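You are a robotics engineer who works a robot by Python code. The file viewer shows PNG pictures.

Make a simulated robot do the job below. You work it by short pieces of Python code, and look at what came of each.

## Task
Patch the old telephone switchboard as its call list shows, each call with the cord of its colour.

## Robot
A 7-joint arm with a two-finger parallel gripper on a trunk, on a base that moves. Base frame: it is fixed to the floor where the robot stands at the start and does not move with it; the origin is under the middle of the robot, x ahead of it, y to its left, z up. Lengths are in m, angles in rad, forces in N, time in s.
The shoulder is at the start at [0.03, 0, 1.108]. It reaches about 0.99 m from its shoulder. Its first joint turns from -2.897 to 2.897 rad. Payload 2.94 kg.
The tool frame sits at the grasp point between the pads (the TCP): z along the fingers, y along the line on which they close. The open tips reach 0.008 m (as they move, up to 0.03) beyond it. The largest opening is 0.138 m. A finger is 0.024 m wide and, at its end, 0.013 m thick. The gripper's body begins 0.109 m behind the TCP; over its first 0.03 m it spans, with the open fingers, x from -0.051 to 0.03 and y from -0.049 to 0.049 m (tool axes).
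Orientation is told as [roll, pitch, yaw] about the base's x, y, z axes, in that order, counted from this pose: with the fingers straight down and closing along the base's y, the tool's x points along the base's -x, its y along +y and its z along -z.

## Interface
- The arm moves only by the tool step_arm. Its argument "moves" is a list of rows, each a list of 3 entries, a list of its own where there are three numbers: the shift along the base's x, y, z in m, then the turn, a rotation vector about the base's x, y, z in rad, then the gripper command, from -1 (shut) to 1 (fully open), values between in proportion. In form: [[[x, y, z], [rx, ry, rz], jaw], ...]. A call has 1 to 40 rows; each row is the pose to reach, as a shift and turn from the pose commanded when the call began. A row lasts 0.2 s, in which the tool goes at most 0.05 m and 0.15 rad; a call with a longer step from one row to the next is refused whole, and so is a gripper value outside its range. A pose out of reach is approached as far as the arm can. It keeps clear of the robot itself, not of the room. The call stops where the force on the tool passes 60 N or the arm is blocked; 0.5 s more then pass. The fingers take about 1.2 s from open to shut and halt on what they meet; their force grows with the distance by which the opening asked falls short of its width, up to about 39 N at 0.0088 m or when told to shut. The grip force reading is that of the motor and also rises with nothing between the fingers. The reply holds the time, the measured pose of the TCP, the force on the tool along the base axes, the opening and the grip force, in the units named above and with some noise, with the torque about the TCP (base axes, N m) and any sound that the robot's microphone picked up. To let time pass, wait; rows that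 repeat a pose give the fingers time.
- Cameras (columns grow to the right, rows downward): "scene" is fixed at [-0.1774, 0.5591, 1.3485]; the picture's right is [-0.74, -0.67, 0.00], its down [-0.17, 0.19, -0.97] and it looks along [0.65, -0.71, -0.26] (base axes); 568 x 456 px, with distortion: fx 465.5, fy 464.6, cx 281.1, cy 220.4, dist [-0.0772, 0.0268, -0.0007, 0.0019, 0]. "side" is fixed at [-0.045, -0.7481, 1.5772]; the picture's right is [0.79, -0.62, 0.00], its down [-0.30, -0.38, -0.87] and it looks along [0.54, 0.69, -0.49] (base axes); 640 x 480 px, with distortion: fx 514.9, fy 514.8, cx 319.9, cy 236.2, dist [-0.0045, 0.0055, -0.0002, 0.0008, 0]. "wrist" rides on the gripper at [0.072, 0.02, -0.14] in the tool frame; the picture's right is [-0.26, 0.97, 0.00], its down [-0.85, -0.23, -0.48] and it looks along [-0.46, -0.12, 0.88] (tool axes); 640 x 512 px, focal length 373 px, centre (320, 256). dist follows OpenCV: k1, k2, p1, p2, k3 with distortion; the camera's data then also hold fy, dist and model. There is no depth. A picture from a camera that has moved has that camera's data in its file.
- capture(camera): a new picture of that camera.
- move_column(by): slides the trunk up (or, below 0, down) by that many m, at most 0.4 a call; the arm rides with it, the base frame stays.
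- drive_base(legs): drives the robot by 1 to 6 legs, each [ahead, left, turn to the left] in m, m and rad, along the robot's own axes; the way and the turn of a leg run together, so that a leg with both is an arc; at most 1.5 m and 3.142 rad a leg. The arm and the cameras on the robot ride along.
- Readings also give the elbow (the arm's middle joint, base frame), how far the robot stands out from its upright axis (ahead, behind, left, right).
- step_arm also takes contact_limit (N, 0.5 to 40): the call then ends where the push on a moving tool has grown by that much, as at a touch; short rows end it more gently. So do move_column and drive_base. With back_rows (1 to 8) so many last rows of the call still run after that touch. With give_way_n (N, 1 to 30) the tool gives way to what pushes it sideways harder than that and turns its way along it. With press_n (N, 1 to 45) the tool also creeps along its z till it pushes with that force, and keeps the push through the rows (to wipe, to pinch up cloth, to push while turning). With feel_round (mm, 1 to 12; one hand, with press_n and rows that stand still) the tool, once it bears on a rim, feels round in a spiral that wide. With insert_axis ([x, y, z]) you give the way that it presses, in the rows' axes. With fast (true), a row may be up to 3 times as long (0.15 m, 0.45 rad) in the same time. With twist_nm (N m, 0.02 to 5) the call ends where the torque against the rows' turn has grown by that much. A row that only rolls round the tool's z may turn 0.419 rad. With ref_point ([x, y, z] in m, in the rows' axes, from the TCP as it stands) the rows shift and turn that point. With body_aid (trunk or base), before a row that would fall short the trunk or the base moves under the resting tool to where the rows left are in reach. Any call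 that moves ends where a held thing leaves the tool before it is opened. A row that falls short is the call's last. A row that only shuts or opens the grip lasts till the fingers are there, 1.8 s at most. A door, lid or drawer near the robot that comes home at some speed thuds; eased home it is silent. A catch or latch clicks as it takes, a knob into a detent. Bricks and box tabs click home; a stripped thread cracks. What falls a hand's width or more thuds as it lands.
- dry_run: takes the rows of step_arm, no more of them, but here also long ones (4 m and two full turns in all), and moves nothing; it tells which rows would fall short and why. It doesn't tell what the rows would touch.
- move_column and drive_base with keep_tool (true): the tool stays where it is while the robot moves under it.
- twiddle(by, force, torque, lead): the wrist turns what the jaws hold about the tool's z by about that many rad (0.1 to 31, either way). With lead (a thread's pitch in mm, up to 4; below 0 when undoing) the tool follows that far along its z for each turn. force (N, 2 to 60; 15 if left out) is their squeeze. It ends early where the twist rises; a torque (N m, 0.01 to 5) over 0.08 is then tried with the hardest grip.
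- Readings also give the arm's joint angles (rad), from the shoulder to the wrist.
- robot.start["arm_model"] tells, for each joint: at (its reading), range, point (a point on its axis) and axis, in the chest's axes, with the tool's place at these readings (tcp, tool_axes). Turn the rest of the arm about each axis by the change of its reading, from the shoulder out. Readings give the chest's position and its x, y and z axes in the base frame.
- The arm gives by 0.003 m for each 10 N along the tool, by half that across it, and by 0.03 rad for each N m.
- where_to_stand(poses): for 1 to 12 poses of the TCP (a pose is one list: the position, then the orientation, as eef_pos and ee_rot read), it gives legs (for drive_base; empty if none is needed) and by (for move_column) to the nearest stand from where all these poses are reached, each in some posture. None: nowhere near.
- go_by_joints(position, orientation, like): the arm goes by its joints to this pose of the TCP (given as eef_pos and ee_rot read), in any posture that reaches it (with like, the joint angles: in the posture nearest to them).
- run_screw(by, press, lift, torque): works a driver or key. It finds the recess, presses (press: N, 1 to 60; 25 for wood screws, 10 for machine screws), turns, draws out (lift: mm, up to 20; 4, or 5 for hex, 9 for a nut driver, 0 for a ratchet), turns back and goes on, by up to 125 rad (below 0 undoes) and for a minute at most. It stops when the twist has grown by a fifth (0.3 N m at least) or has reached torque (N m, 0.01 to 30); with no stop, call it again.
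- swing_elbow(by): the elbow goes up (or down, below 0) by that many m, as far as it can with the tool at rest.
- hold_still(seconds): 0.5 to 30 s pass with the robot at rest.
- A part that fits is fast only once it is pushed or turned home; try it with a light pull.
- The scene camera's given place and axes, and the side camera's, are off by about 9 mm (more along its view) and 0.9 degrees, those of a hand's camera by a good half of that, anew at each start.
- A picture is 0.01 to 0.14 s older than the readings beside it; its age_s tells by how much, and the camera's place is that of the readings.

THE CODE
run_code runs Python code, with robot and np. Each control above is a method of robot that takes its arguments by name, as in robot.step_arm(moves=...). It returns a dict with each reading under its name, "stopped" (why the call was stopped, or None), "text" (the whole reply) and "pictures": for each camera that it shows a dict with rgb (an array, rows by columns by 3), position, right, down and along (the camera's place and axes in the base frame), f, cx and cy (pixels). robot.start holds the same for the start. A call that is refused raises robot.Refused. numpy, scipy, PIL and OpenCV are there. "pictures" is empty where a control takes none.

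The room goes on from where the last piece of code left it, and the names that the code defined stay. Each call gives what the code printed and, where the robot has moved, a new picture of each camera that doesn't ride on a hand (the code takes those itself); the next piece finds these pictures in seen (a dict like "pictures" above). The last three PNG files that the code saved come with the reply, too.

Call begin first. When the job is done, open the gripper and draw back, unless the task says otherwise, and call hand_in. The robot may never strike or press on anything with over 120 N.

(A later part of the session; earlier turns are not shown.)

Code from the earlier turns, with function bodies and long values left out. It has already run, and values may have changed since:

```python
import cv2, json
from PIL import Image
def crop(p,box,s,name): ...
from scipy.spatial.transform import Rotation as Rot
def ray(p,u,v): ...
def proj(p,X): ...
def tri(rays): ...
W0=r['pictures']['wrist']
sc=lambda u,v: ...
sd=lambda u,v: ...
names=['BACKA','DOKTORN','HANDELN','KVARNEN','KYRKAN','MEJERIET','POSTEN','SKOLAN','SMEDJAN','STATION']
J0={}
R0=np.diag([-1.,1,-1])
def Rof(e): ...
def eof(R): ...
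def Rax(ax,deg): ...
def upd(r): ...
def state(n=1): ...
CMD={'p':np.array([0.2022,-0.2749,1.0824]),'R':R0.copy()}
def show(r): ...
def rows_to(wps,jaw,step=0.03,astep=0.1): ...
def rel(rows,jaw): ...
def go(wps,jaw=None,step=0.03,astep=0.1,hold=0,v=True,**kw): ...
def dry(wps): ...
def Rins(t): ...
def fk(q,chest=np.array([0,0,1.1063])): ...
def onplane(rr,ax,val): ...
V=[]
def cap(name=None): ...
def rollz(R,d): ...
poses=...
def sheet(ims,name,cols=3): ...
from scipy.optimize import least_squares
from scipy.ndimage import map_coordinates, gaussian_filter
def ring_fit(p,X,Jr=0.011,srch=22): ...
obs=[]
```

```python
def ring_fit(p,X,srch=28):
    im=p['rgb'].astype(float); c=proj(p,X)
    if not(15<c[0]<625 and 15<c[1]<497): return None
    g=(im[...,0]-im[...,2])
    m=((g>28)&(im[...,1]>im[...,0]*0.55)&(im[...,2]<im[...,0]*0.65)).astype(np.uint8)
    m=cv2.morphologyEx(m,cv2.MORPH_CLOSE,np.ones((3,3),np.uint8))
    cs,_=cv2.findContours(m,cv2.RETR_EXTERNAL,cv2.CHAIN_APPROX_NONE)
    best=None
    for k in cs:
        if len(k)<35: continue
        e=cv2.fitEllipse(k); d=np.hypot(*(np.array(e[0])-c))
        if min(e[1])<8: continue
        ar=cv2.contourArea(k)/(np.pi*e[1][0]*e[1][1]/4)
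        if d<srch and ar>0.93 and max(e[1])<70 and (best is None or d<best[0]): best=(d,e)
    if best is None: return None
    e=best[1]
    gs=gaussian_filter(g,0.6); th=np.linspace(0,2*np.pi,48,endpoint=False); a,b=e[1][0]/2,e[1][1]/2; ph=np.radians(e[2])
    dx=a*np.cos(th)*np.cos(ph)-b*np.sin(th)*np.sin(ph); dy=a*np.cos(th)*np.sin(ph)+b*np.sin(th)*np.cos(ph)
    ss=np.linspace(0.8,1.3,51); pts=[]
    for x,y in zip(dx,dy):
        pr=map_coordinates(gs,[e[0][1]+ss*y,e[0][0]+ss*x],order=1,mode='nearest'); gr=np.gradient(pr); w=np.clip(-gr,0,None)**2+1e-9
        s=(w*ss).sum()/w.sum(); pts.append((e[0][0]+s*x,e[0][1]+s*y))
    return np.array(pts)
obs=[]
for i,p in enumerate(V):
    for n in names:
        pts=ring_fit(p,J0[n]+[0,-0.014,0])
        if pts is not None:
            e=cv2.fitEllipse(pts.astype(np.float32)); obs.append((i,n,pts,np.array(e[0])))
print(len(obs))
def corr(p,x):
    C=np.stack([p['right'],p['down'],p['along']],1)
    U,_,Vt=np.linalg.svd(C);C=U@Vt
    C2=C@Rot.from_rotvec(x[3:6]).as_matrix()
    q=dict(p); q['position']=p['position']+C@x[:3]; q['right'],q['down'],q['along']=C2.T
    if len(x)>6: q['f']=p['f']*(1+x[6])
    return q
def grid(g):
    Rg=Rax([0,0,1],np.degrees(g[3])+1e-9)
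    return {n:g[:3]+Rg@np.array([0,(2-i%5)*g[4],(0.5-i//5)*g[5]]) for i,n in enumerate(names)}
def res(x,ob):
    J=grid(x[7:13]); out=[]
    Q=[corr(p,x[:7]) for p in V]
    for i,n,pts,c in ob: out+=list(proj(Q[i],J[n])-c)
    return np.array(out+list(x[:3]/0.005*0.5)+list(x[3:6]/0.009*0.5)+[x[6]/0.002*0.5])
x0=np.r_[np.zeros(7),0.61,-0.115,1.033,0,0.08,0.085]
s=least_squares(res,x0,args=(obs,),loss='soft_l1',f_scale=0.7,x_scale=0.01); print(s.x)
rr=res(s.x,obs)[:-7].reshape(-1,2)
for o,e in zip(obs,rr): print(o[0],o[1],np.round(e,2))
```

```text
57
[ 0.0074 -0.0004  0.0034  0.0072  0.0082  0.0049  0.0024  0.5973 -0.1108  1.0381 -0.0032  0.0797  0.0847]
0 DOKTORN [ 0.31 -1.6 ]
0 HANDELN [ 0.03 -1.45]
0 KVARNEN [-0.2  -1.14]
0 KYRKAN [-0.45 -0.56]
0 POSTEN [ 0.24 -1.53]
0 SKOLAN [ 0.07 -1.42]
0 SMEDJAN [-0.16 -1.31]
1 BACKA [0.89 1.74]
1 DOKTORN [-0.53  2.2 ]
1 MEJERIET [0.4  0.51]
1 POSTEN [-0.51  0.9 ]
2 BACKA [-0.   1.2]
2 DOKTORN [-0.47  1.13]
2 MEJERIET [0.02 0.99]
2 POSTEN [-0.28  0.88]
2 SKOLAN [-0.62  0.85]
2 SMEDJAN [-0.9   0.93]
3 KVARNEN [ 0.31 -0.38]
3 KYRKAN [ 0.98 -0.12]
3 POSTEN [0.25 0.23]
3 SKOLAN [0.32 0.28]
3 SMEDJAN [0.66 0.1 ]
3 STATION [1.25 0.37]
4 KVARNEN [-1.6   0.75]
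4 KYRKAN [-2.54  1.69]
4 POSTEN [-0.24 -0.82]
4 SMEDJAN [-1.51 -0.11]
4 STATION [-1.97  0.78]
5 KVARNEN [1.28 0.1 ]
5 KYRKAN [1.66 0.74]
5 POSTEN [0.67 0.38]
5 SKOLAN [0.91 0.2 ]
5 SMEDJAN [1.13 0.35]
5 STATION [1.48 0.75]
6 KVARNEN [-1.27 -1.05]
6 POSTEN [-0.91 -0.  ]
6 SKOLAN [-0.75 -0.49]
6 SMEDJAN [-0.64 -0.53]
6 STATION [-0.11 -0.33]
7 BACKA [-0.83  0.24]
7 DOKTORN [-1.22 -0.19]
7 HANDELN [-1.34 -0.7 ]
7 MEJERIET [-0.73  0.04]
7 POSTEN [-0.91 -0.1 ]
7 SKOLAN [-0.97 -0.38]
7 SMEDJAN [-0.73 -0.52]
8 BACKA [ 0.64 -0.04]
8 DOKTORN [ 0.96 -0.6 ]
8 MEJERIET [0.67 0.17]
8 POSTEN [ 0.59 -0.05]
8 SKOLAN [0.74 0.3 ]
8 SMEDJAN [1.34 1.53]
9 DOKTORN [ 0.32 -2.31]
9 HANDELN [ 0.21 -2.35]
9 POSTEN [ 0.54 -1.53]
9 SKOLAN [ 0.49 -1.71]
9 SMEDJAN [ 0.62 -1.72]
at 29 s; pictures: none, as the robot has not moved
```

```python
NV=len(V)
def res2(x,ob):
    J=grid(x[7:13]); out=[]
    Q=[]
    for i,p in enumerate(V[:NV]):
        d=x[13+6*i:19+6*i]; Q.append(corr(corr(p,d),x[:7]))
    for i,n,pts,c in ob: out+=list((proj(Q[i],J[n])-c)/0.2)
    dd=x[13:].reshape(-1,6)
    return np.array(out+list(x[:3]/0.005)+list(x[3:6]/0.009)+[x[6]/0.001]+list((dd[:,:3]/0.0005).ravel())+list((dd[:,3:]/0.002).ravel()))
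s2=least_squares(res2,np.r_[s.x,np.zeros(6*NV)],args=(obs,),loss='soft_l1',f_scale=2,x_scale=0.01); print(s2.x[:13]); print(s2.x[13:].reshape(-1,6))
print('sd',np.sqrt(np.diag(np.linalg.inv(s2.jac.T@s2.jac)))[:13]); print(np.std(res2(s2.x,obs)[:2*len(obs)])*0.2)
HE=s2.x[:7].copy(); J=grid(s2.x[7:13]); 
for n in names: print(n,J[n])
# ring radius
for i,n,pts,c in obs[:8]:
    q=corr(V[i],HE); P=np.array([onplane(ray(q,*u),0,J[n][0]) for u in pts]); print(n,np.linalg.norm(P-P.mean(0),axis=1).mean())
FV=[]
for jaw in (-0.3,-0.6,-0.78,-1):
    r=go([(CMD['p'],CMD['R'])],jaw=jaw,hold=2); p=cap(); p['gap']=r['finger_gap']; FV.append(p)
sheet([v['rgb'] for v in FV],'a.png',2)
```

```text
[ 0.007  -0.0022  0.0054  0.0027  0.0089  0.0054 -0.0003  0.598  -0.111   1.0371 -0.0049  0.0796  0.0845]
[[ 0.0002 -0.0006 -0.0004  0.0016 -0.0008 -0.0008]
 [-0.0001  0.0006 -0.001  -0.0015 -0.0002 -0.    ]
 [ 0.      0.0005 -0.0006 -0.0011 -0.0015  0.001 ]
 [ 0.0001 -0.0001  0.0003  0.0003  0.0015  0.0002]
 [-0.0006  0.0001 -0.0011 -0.0011 -0.0008 -0.0013]
 [ 0.0005  0.0001  0.0003 -0.0008  0.0018 -0.0008]
 [-0.0002 -0.0001  0.0007  0.0006 -0.0002  0.0003]
 [-0.0003 -0.0001  0.0002  0.0005 -0.0014  0.0008]
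 [ 0.0001 -0.0001  0.001   0.0003  0.0013 -0.0003]
 [ 0.0003 -0.0004  0.0004  0.0013  0.0008  0.0012]]
sd [0.0004 0.0009 0.0018 0.0011 0.0017 0.001  0.001  0.0014 0.0004 0.0015 0.0018 0.0002 0.0003]
0.09196643800294371
BACKA [0.5988 0.0482 1.0794]
DOKTORN [ 0.5984 -0.0314  1.0794]
HANDELN [ 0.598  -0.111   1.0794]
KVARNEN [ 0.5976 -0.1905  1.0794]
KYRKAN [ 0.5972 -0.2701  1.0794]
MEJERIET [0.5988 0.0482 0.9949]
POSTEN [ 0.5984 -0.0314  0.9949]
SKOLAN [ 0.598  -0.111   0.9949]
SMEDJAN [ 0.5976 -0.1905  0.9949]
STATION [ 0.5972 -0.2701  0.9949]
DOKTORN 0.010707965797960817
HANDELN 0.010753699922375142
KVARNEN 0.01074629793240186
KYRKAN 0.010728005566171666
POSTEN 0.010780576739107652
SKOLAN 0.010815536365167694
SMEDJAN 0.010852434830628454
BACKA 0.010601082251482444
t 31.2 p [0.5209, -0.1006, 1.0213] e [ -0.2 -29.8   0. ] F [0.0, 0.2, 1.3] T [0.02, 0.01, 0.02] gap 0.0482 gf 0.0 stop None
t 32.4 p [0.5208, -0.1006, 1.0213] e [ -0.2 -29.8   0. ] F [0.4, 0.2, -0.7] T [0.0, 0.04, -0.02] gap 0.0274 gf 0.0 stop None
t 33.4 p [0.5209, -0.1006, 1.0213] e [ -0.2 -29.8   0. ] F [0.0, -0.9, -0.9] T [0.0, 0.04, 0.05] gap 0.0154 gf 0.1 stop None
t 34.4 p [0.5209, -0.1006, 1.0213] e [ -0.2 -29.8   0. ] F [-0.1, 0.0, 0.0] T [0.01, 0.01, 0.01] gap 0.0 gf 28.7 stop None
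at 34 s; pictures: scene, side, a.png
```

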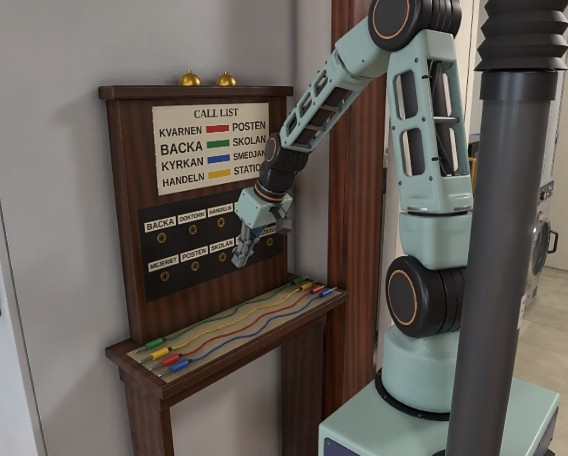

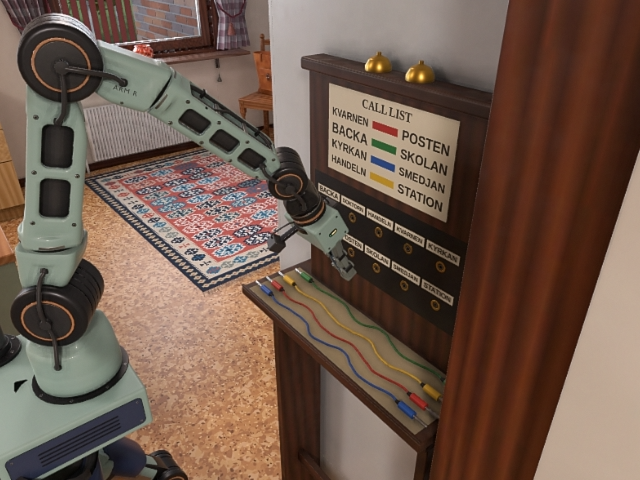

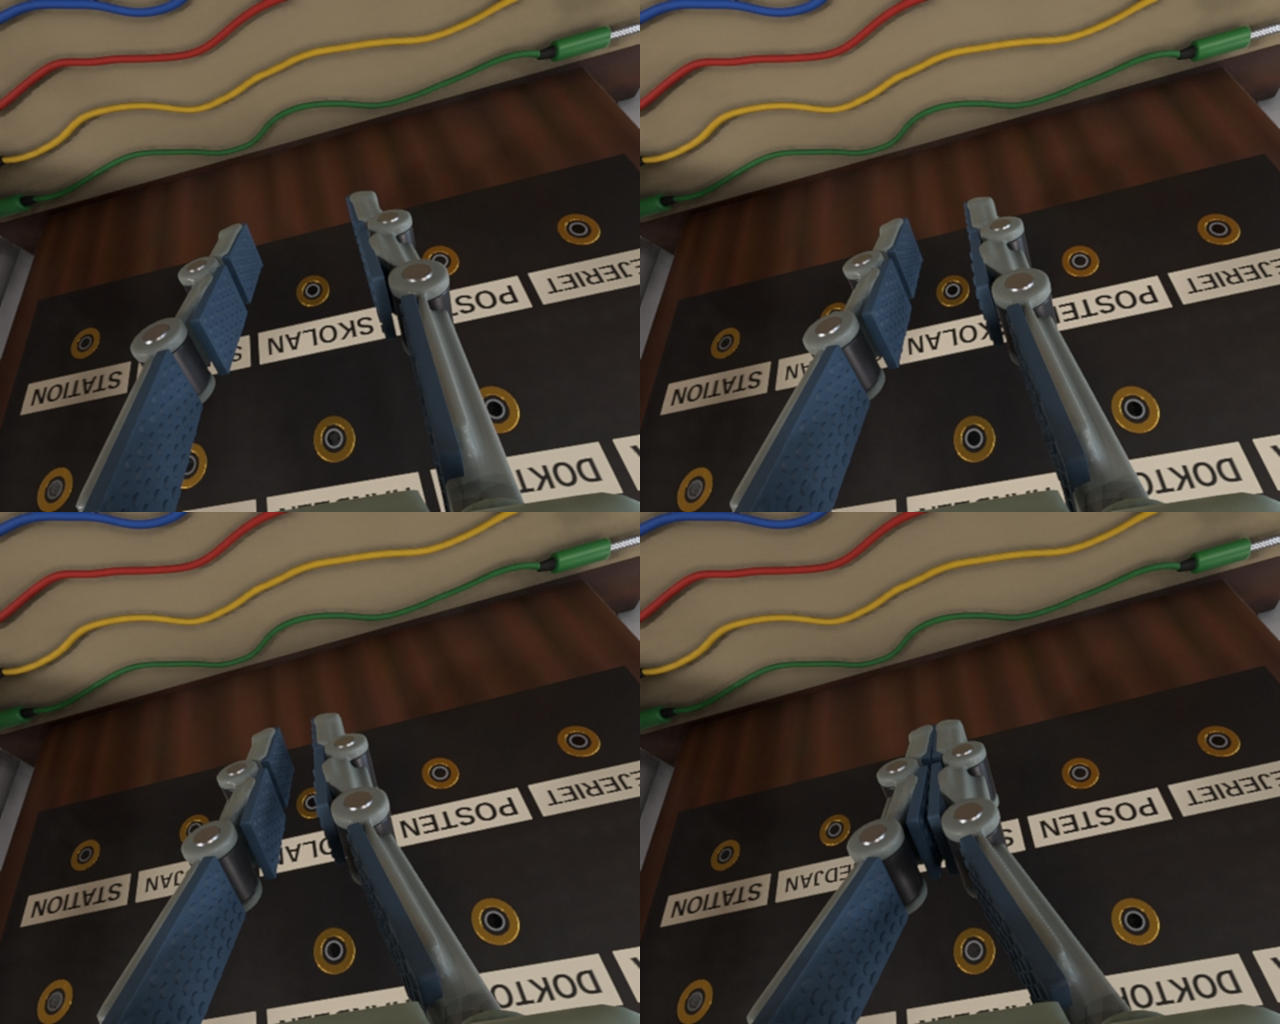

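```python
Cs=[v['R'].T@np.stack([v['right'],v['down'],v['along']],1) for v in V]
Cn=Rot.from_matrix(Cs).mean().as_matrix(); print(Cn.T, np.mean([v['R'].T@(v['position']-v['tcp']) for v in V],0))
Cw=np.stack([W0['right'],W0['down'],W0['along']],1); print((R0.T@Cw).T)
al=np.array([-0.072,-0.02,0.14]);print(al/np.linalg.norm(al))
TC0=dict(position=np.array([0.072,0.02,-0.14]),right=Cn[:,0],down=Cn[:,1],along=Cn[:,2],f=V[0]['f'],cx=320.,cy=256.)
TC=corr(TC0,HE); print(TC)
def zoom(p,box,s,marks=(),cam=None):
    im=np.array(Image.fromarray(p['rgb']).crop(box).resize((int((box[2]-box[0])*s),int((box[3]-box[1])*s)),Image.BICUBIC))
    for X in marks:
        u=(proj(cam,X)+0.5-box[:2])*s-0.5; cv2.drawMarker(im,(int(round(u[0])),int(round(u[1]))),(255,0,255),cv2.MARKER_CROSS,9,1)
    return im
ims=[]
for p in FV:
    g=p['gap']/2
    ims.append(zoom(p,(190,180,410,330),4,[(x,y,z) for x in (0.012,-0.012) for y in (g,-g) for z in (0,0.01,0.02,0.03)],TC))
sheet(ims,'a.png',2)
g=0.069
Image.fromarray(zoom(V[0],(0,150,640,400),3,[(x,y,z) for x in (0.012,-0.012) for y in (g,-g) for z in (0,0.008)],TC)).save('b.png')
```

```text
[[-0.2625  0.9649  0.0002]
 [-0.8487 -0.2308 -0.4758]
 [-0.4591 -0.125   0.8796]] [ 0.0725  0.0193 -0.1397]
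[[-0.2612  0.9653  0.0003]
 [-0.8483 -0.2294 -0.4772]
 [-0.4606 -0.125   0.8788]]
[-0.4537 -0.126   0.8822]
{'position': array([ 0.0695,  0.0266, -0.1342]), 'right': array([-0.263 ,  0.9647, -0.0102]), 'down': array([-0.8486, -0.2363, -0.4733]), 'along': array([-0.4591, -0.1158,  0.8808]), 'f': np.float64(372.97192648343395), 'cx': 320.0, 'cy': 256.0}
at 34 s; pictures: a.png, b.png
```

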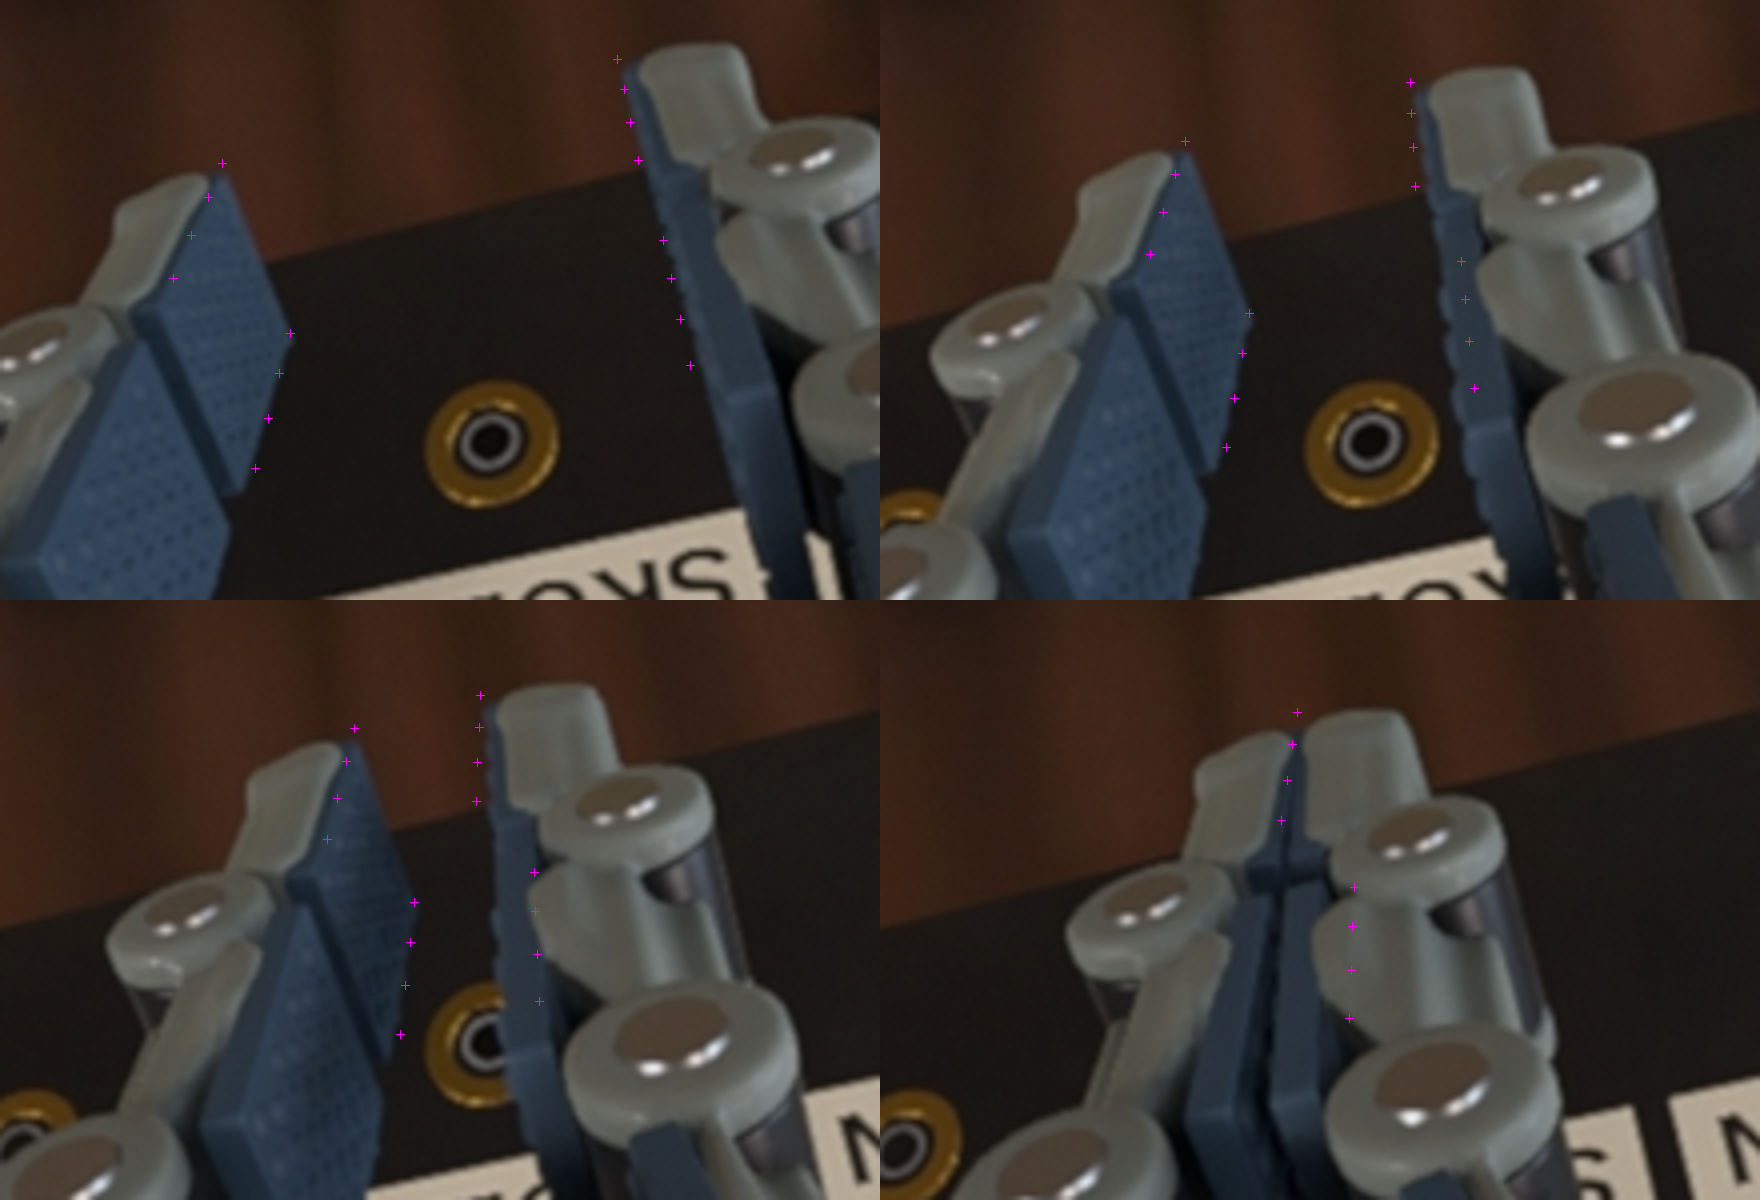

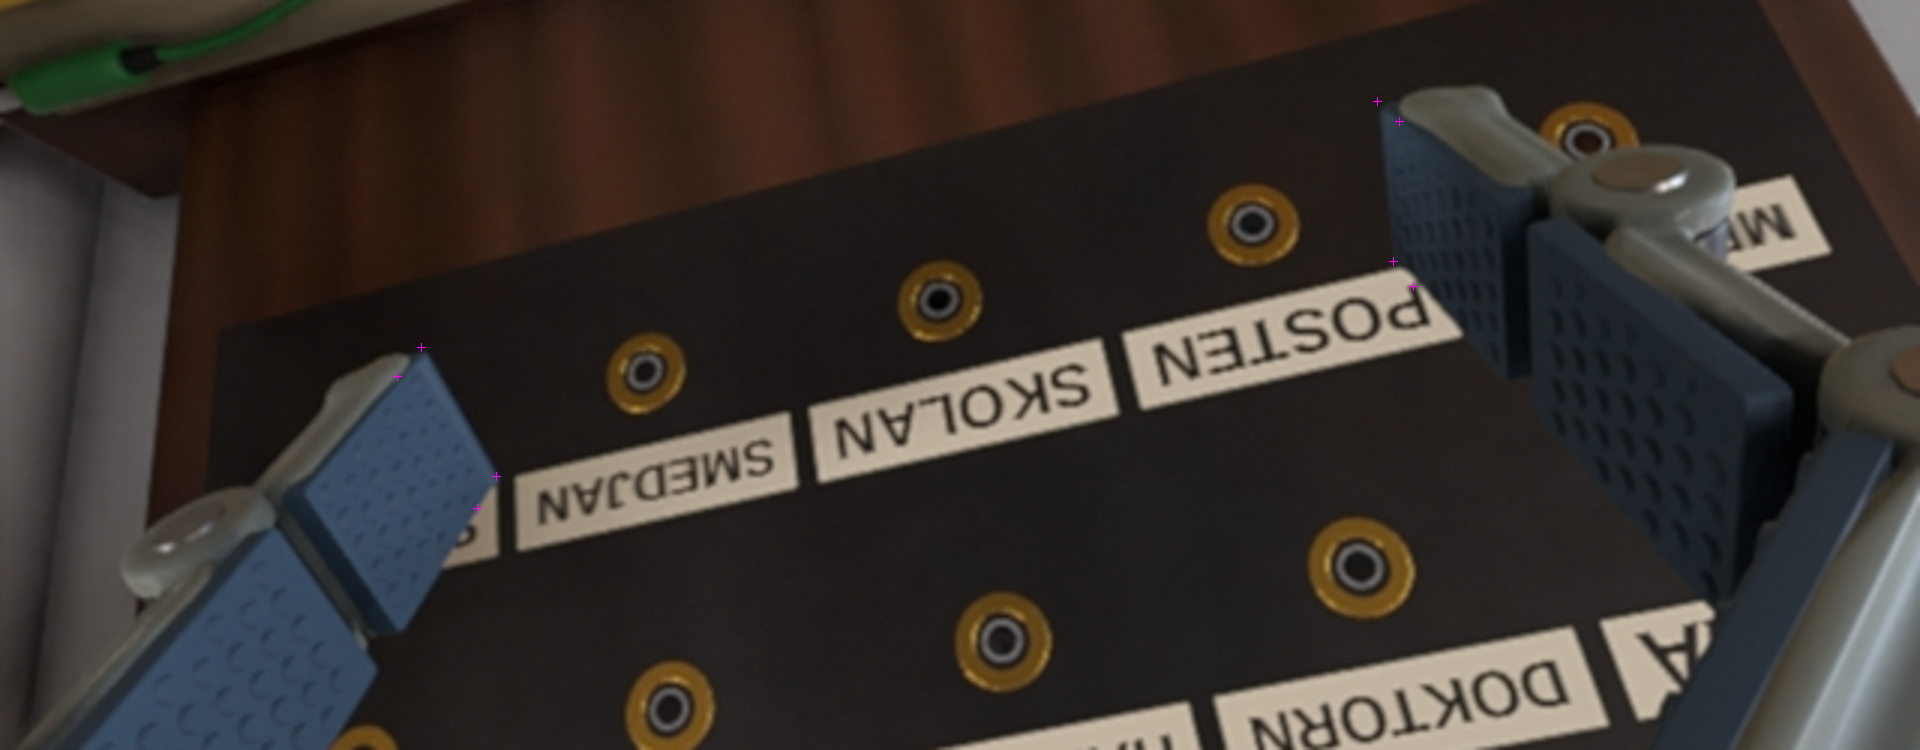

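```python
def Rg(a,t,lean=0):
    a=np.array(a,float);a/=np.linalg.norm(a)
    u=np.array([0,0,1.]);u=u-(u@a)*a;u/=np.linalg.norm(u)
    if lean:
        w=np.cross(a,u); w=w*(-np.sign(w[0]))
        u=u*np.cos(np.radians(lean))+w*np.sin(np.radians(lean))
    t=np.radians(t); z=a*np.sin(t)-u*np.cos(t); x=-a*np.cos(t)-u*np.sin(t)
    return np.stack([x,np.cross(z,x),z],1)
jaw_of=lambda g:g/0.1379*2-1
wp=[((0.49,-0.2,1.0),Rg((1,-1,0),20)),((0.48,-0.31,0.96),Rg((0,-1,0),20))]
dry(wp)
r=go(wp,jaw=jaw_of(0.06),hold=2);print(r['joint angles'],r['elbow'])
pR1=cap('a.png')
r=go([((0.45,-0.30,0.96),Rg((0.7,-1,0),10))],hold=2)
pR2=cap('b.png')
```

```text
every row is in reach
t 38.7 p [0.4784, -0.3107, 0.9628] e [  0.1 -19.8 -89.7] F [0.4, -0.2, -0.5] T [-0.01, 0.04, -0.02] gap 0.0596 gf 0.0 stop None
[0.23, 0.515, -0.286, 1.735, -0.243, 0.763, 1.26] [0.2316, -0.057, 1.4061]
t 40.5 p [0.4498, -0.2996, 0.9622] e [  0.1  -9.9 -55.2] F [0.2, 0.0, 0.4] T [-0.03, 0.0, 0.0] gap 0.0596 gf 0.0 stop None
at 41 s; pictures: scene, side, a.png, b.png
```

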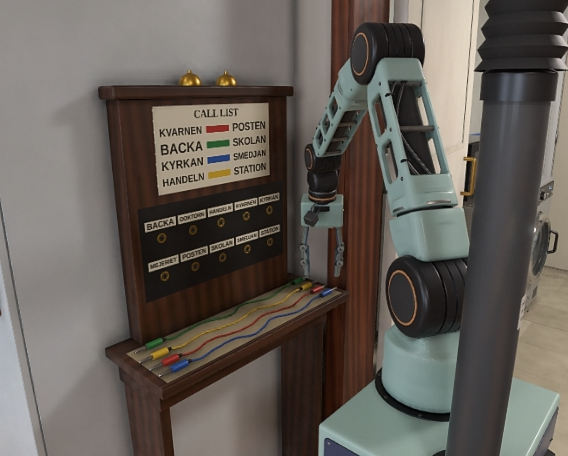

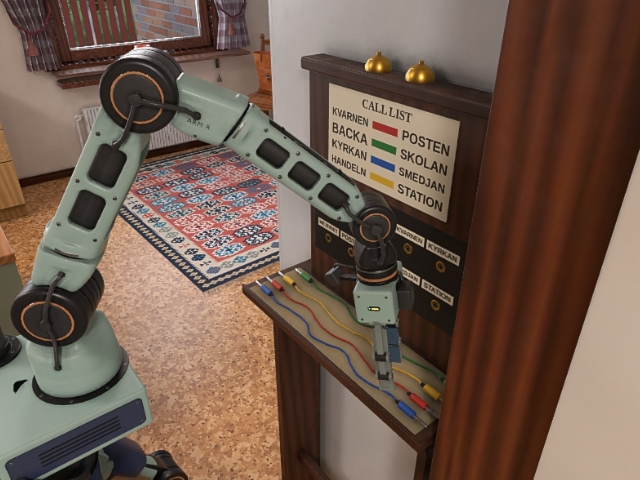

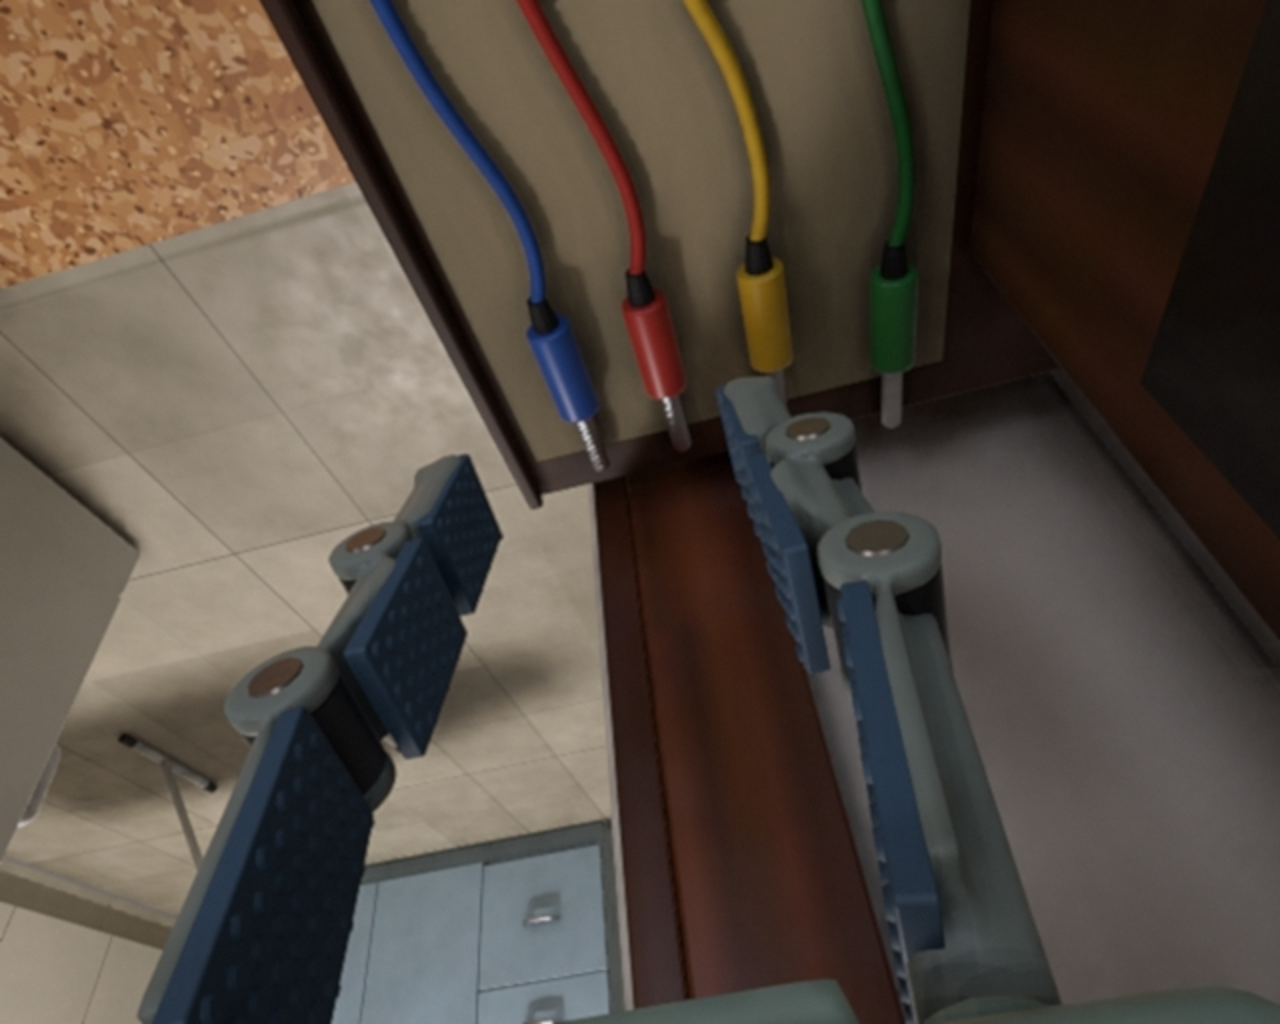

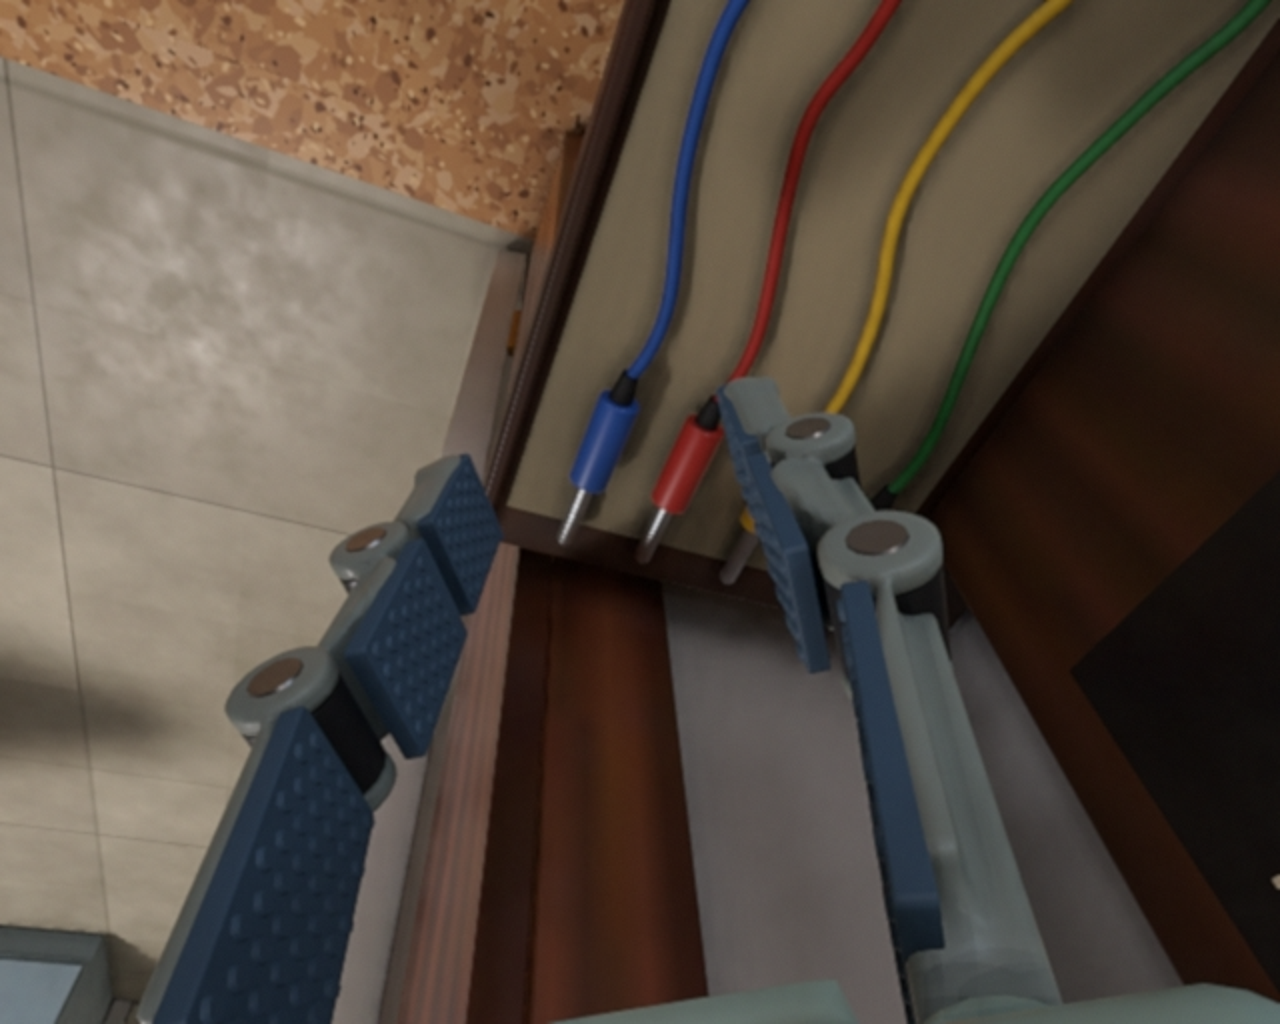

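```python
cw=lambda p:corr(p,HE)
r2=lambda p,u,v:ray(cw(p),u/2-.25,v/2-.25)
for n,a,b in [('blue relief',(539,303),(631,375)),('blue tip',(601,469),(564,543)),('red tip',(684,448),(643,561)),('blue front',(583,417),(586,489)),('red front',(667,393),(666,509)),('mat corner',(536,461),(506,505)),('black corner',(1142,383),(1071,672))]:
    print(n,tri([r2(pR1,*a),r2(pR2,*b)]))
wp=[((0.47,-0.1,1.0),Rg((1,0,0),15)),((0.48,0.08,0.96),Rg((0.7,1,0),15))]
dry(wp)
r=go(wp,hold=2);print(r['joint angles'],r['elbow'])
pL2=cap('b.png')
r=go([((0.51,0.08,0.96),Rg((0,1,0),20))],hold=2);print(r['joint angles'],r['elbow'])
pL1=cap('a.png')
```

```text
blue relief (array([ 0.4676, -0.3134,  0.8658]), [np.float64(0.0008981996420882742), np.float64(0.0008981996420882549)])
blue tip (array([ 0.4664, -0.3844,  0.8681]), [np.float64(0.00011957157444121807), np.float64(0.00011957157444107352)])
red tip (array([ 0.4976, -0.3842,  0.8681]), [np.float64(0.00023336216243748654), np.float64(0.0002333621624373902)])
blue front (array([ 0.4671, -0.3597,  0.8665]), [np.float64(0.00038773003443154304), np.float64(0.00038773003443143386)])
red front (array([ 0.4972, -0.3585,  0.8673]), [np.float64(0.00010235205761085165), np.float64(0.00010235205761073255)])
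mat corner (array([ 0.4428, -0.3805,  0.8593]), [np.float64(0.00021978126149723926), np.float64(0.00021978126149726801)])
black corner (array([ 0.5977, -0.3208,  0.95  ]), [np.float64(0.00022065105530525702), np.float64(0.00022065105530511927)])
every row is in reach
t 45.0 p [0.4799, 0.0801, 0.9616] e [  0.  -15.   54.9] F [-0.1, -0.3, 0.5] T [-0.01, -0.03, -0.01] gap 0.0596 gf 0.0 stop None
[0.473, 0.34, 0.611, 2.053, 0.007, 0.637, -0.871] [0.1692, -0.052, 1.4387]
t 47.0 p [0.5091, 0.0786, 0.9615] e [  0.  -20.1  90.2] F [-0.8, -0.2, 0.1] T [0.01, 0.0, -0.01] gap 0.0596 gf 0.1 stop None
[0.616, 0.581, 0.77, 1.81, -0.054, 0.871, -1.482] [0.2218, -0.108, 1.3941]
at 47 s; pictures: scene, side, b.png, a.png
```

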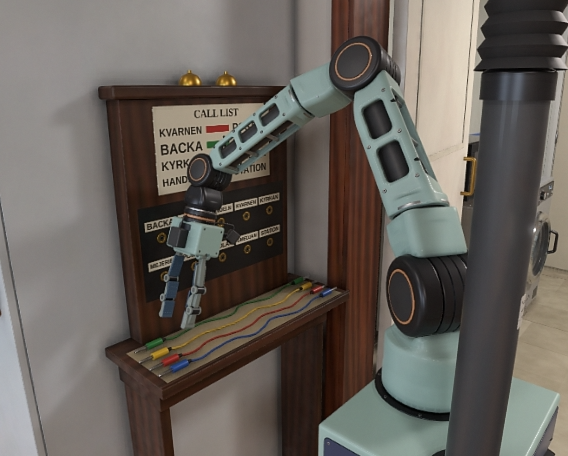

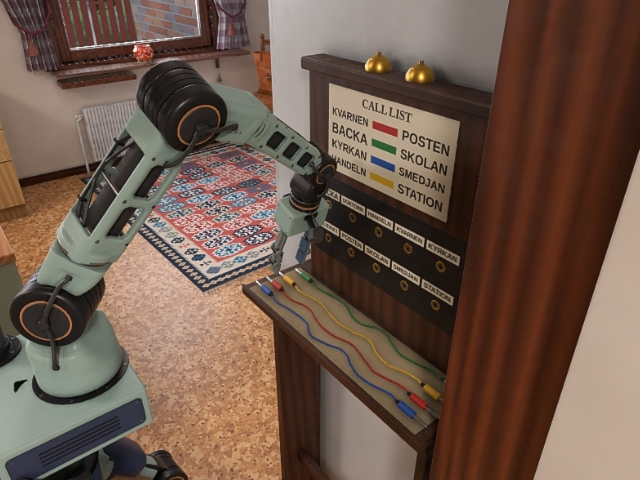

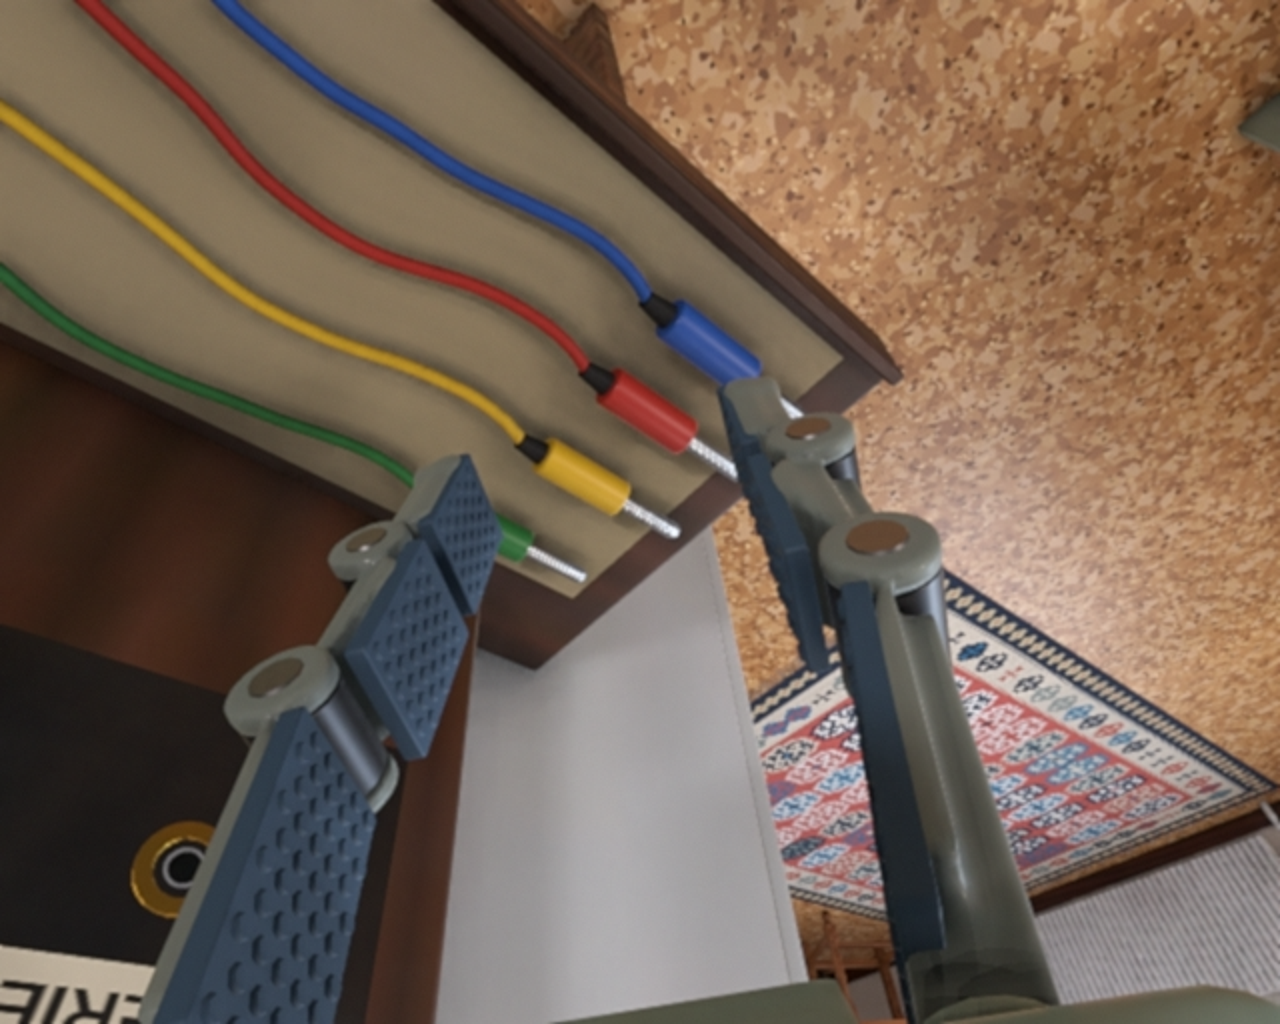

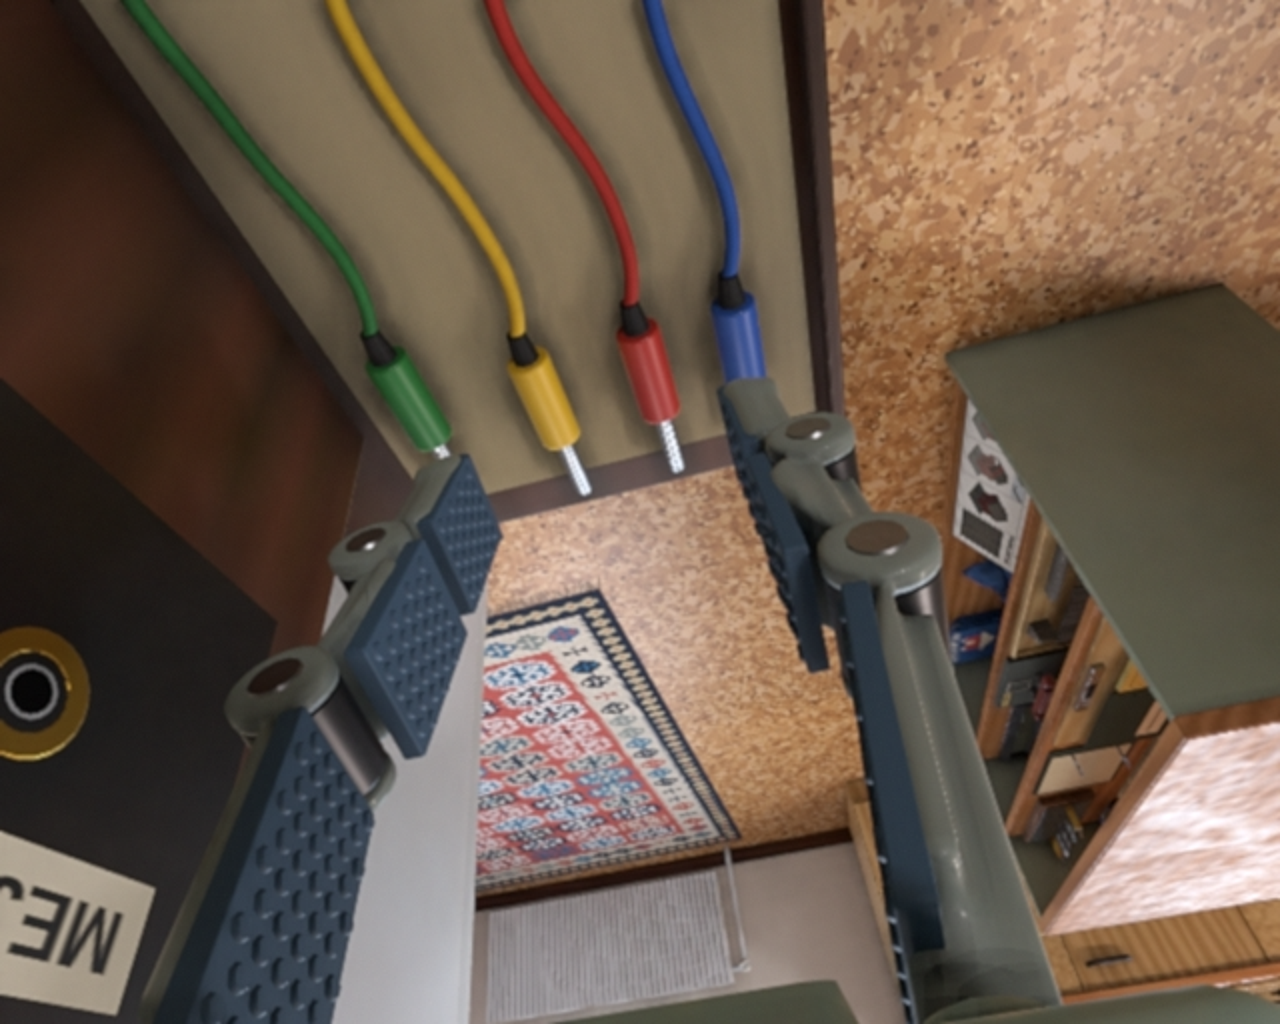

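```python
for n,a,b in [('blue relief',(730,277),(644,298)),('red relief',(631,305),(585,369)),('yel relief',(518,337),(520,439)),('yel tip',(586,494),(679,535)),('red front',(664,418),(689,439)),('yel front',(566,445),(622,503)),('green front',(438,446),(524,548))]:
    print(n,tri([r2(pL1,*a),r2(pL2,*b)]))
def cmask(rgb,col):
    hsv=cv2.cvtColor(rgb,cv2.COLOR_RGB2HSV).astype(float); h,s,v=hsv[...,0]*2,hsv[...,1]/255,hsv[...,2]/255
    if col=='red': return ((h<10)|(h>345))&(s>0.45)&(v>0.25)
    if col=='blue': return (h>215)&(h<245)&(s>0.45)&(v>0.18)
    if col=='green': return (h>95)&(h<160)&(s>0.38)&(v>0.1)
    if col=='yellow': return (h>36)&(h<55)&(s>0.6)&(v>0.3)
PL=dict(r=0.0072,L=0.035,pin=0.025,pr=0.003)
def cylpts(F,a,L,r,n=32):
    a=np.array(a,float);a/=np.linalg.norm(a); u=np.cross(a,[0.3,0.2,1.]);u/=np.linalg.norm(u);w=np.cross(a,u)
    th=np.linspace(0,2*np.pi,n,endpoint=False); c=r*(np.outer(np.cos(th),u)+np.outer(np.sin(th),w))
    return np.vstack([F+c,F-a*L+c])
def projN(p,X):
    d=X-p['position']; z=d@p['along']; return np.stack([p['cx']+p['f']*(d@p['right'])/z,p['cy']+p['f']*(d@p['down'])/z],1)
def drawplug(im,cam,F,a,box,s,col=(255,0,255)):
    a=np.array(a,float);a/=np.linalg.norm(a)
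    for P in (cylpts(F,a,PL['L'],PL['r']),cylpts(F+a*PL['pin'],a,PL['pin'],PL['pr'])):
        u=(projN(cam,P)+0.5-box[:2])*s-0.5
        h=cv2.convexHull((u*16).astype(np.int32)); cv2.polylines(im,[h],True,col,1,cv2.LINE_AA,4)
    return im
box=(160,110,420,270)
z0=0.8667
ims=[]
for p,lst in [(pR1,{'blue':((539,303),(601,469)),'red':((637,273),(684,448)),'yellow':((759,240),(780,400)),'green':((896,246),(892,426))}),(pL1,{'blue':((730,277),(745,378)),'red':((631,305),(678,472)),'yellow':((518,337),(586,494)),'green':((371,335),(445,457))})]:
    box=(240,100,480,250) if p is pR1 else (160,110,400,260)
    im=zoom(p,box,5)
    for c,(a,b) in lst.items():
        A=onplane(r2(p,*a),2,z0);B=onplane(r2(p,*b),2,z0); d=(B-A)/np.linalg.norm(B-A); print(c,A,B,np.linalg.norm(B-A),d)
        drawplug(im,cw(p),A+d*0.046,d,box,5)
    ims.append(im)
sheet(ims,'a.png',1)
```

```text
blue relief (array([0.4674, 0.0906, 0.869 ]), [np.float64(0.0006039644178867749), np.float64(0.00060396441788673)])
red relief (array([0.4974, 0.0916, 0.8683]), [np.float64(0.0008405876004744517), np.float64(0.0008405876004745553)])
yel relief (array([0.5324, 0.091 , 0.869 ]), [np.float64(0.0003573159400473535), np.float64(0.0003573159400473382)])
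yel tip (array([0.5337, 0.1649, 0.8685]), [np.float64(0.001417668558735092), np.float64(0.0014176685587350636)])
red front (array([0.4974, 0.1366, 0.8692]), [np.float64(0.0007457909431983963), np.float64(0.000745790943198298)])
yel front (array([0.5317, 0.1346, 0.8726]), [np.float64(0.000789315663056215), np.float64(0.0007893156630562251)])
green front (array([0.5707, 0.1191, 0.8742]), [np.float64(5.544498026805645e-05), np.float64(5.5444980268135016e-05)])
blue [ 0.4679 -0.3139  0.8667] [ 0.4661 -0.3859  0.8667] 0.0720101106887814 [-0.0241 -0.9997  0.    ]
red [ 0.4983 -0.3131  0.8667] [ 0.4976 -0.3858  0.8667] 0.07270918210752593 [-0.0095 -1.      0.    ]
yellow [ 0.5345 -0.3135  0.8667] [ 0.5342 -0.3748  0.8667] 0.06128596694821976 [-0.0059 -1.      0.    ]
green [ 0.5739 -0.3274  0.8667] [ 0.5731 -0.4006  0.8667] 0.0731668715788078 [-0.0105 -0.9999  0.    ]
blue [0.467  0.0914 0.8667] [0.4677 0.1297 0.8667] 0.03830621935489756 [0.0196 0.9998 0.    ]
red [0.4971 0.0917 0.8667] [0.4979 0.1651 0.8667] 0.07341581817888518 [0.0096 1.     0.    ]
yellow [0.5328 0.0921 0.8667] [0.5333 0.1648 0.8667] 0.07272766206363443 [0.0072 1.     0.    ]
green [0.5735 0.0784 0.8667] [0.574  0.1305 0.8667] 0.05215720172213031 [0.0102 0.9999 0.    ]
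at 47 s; pictures: a.png
```

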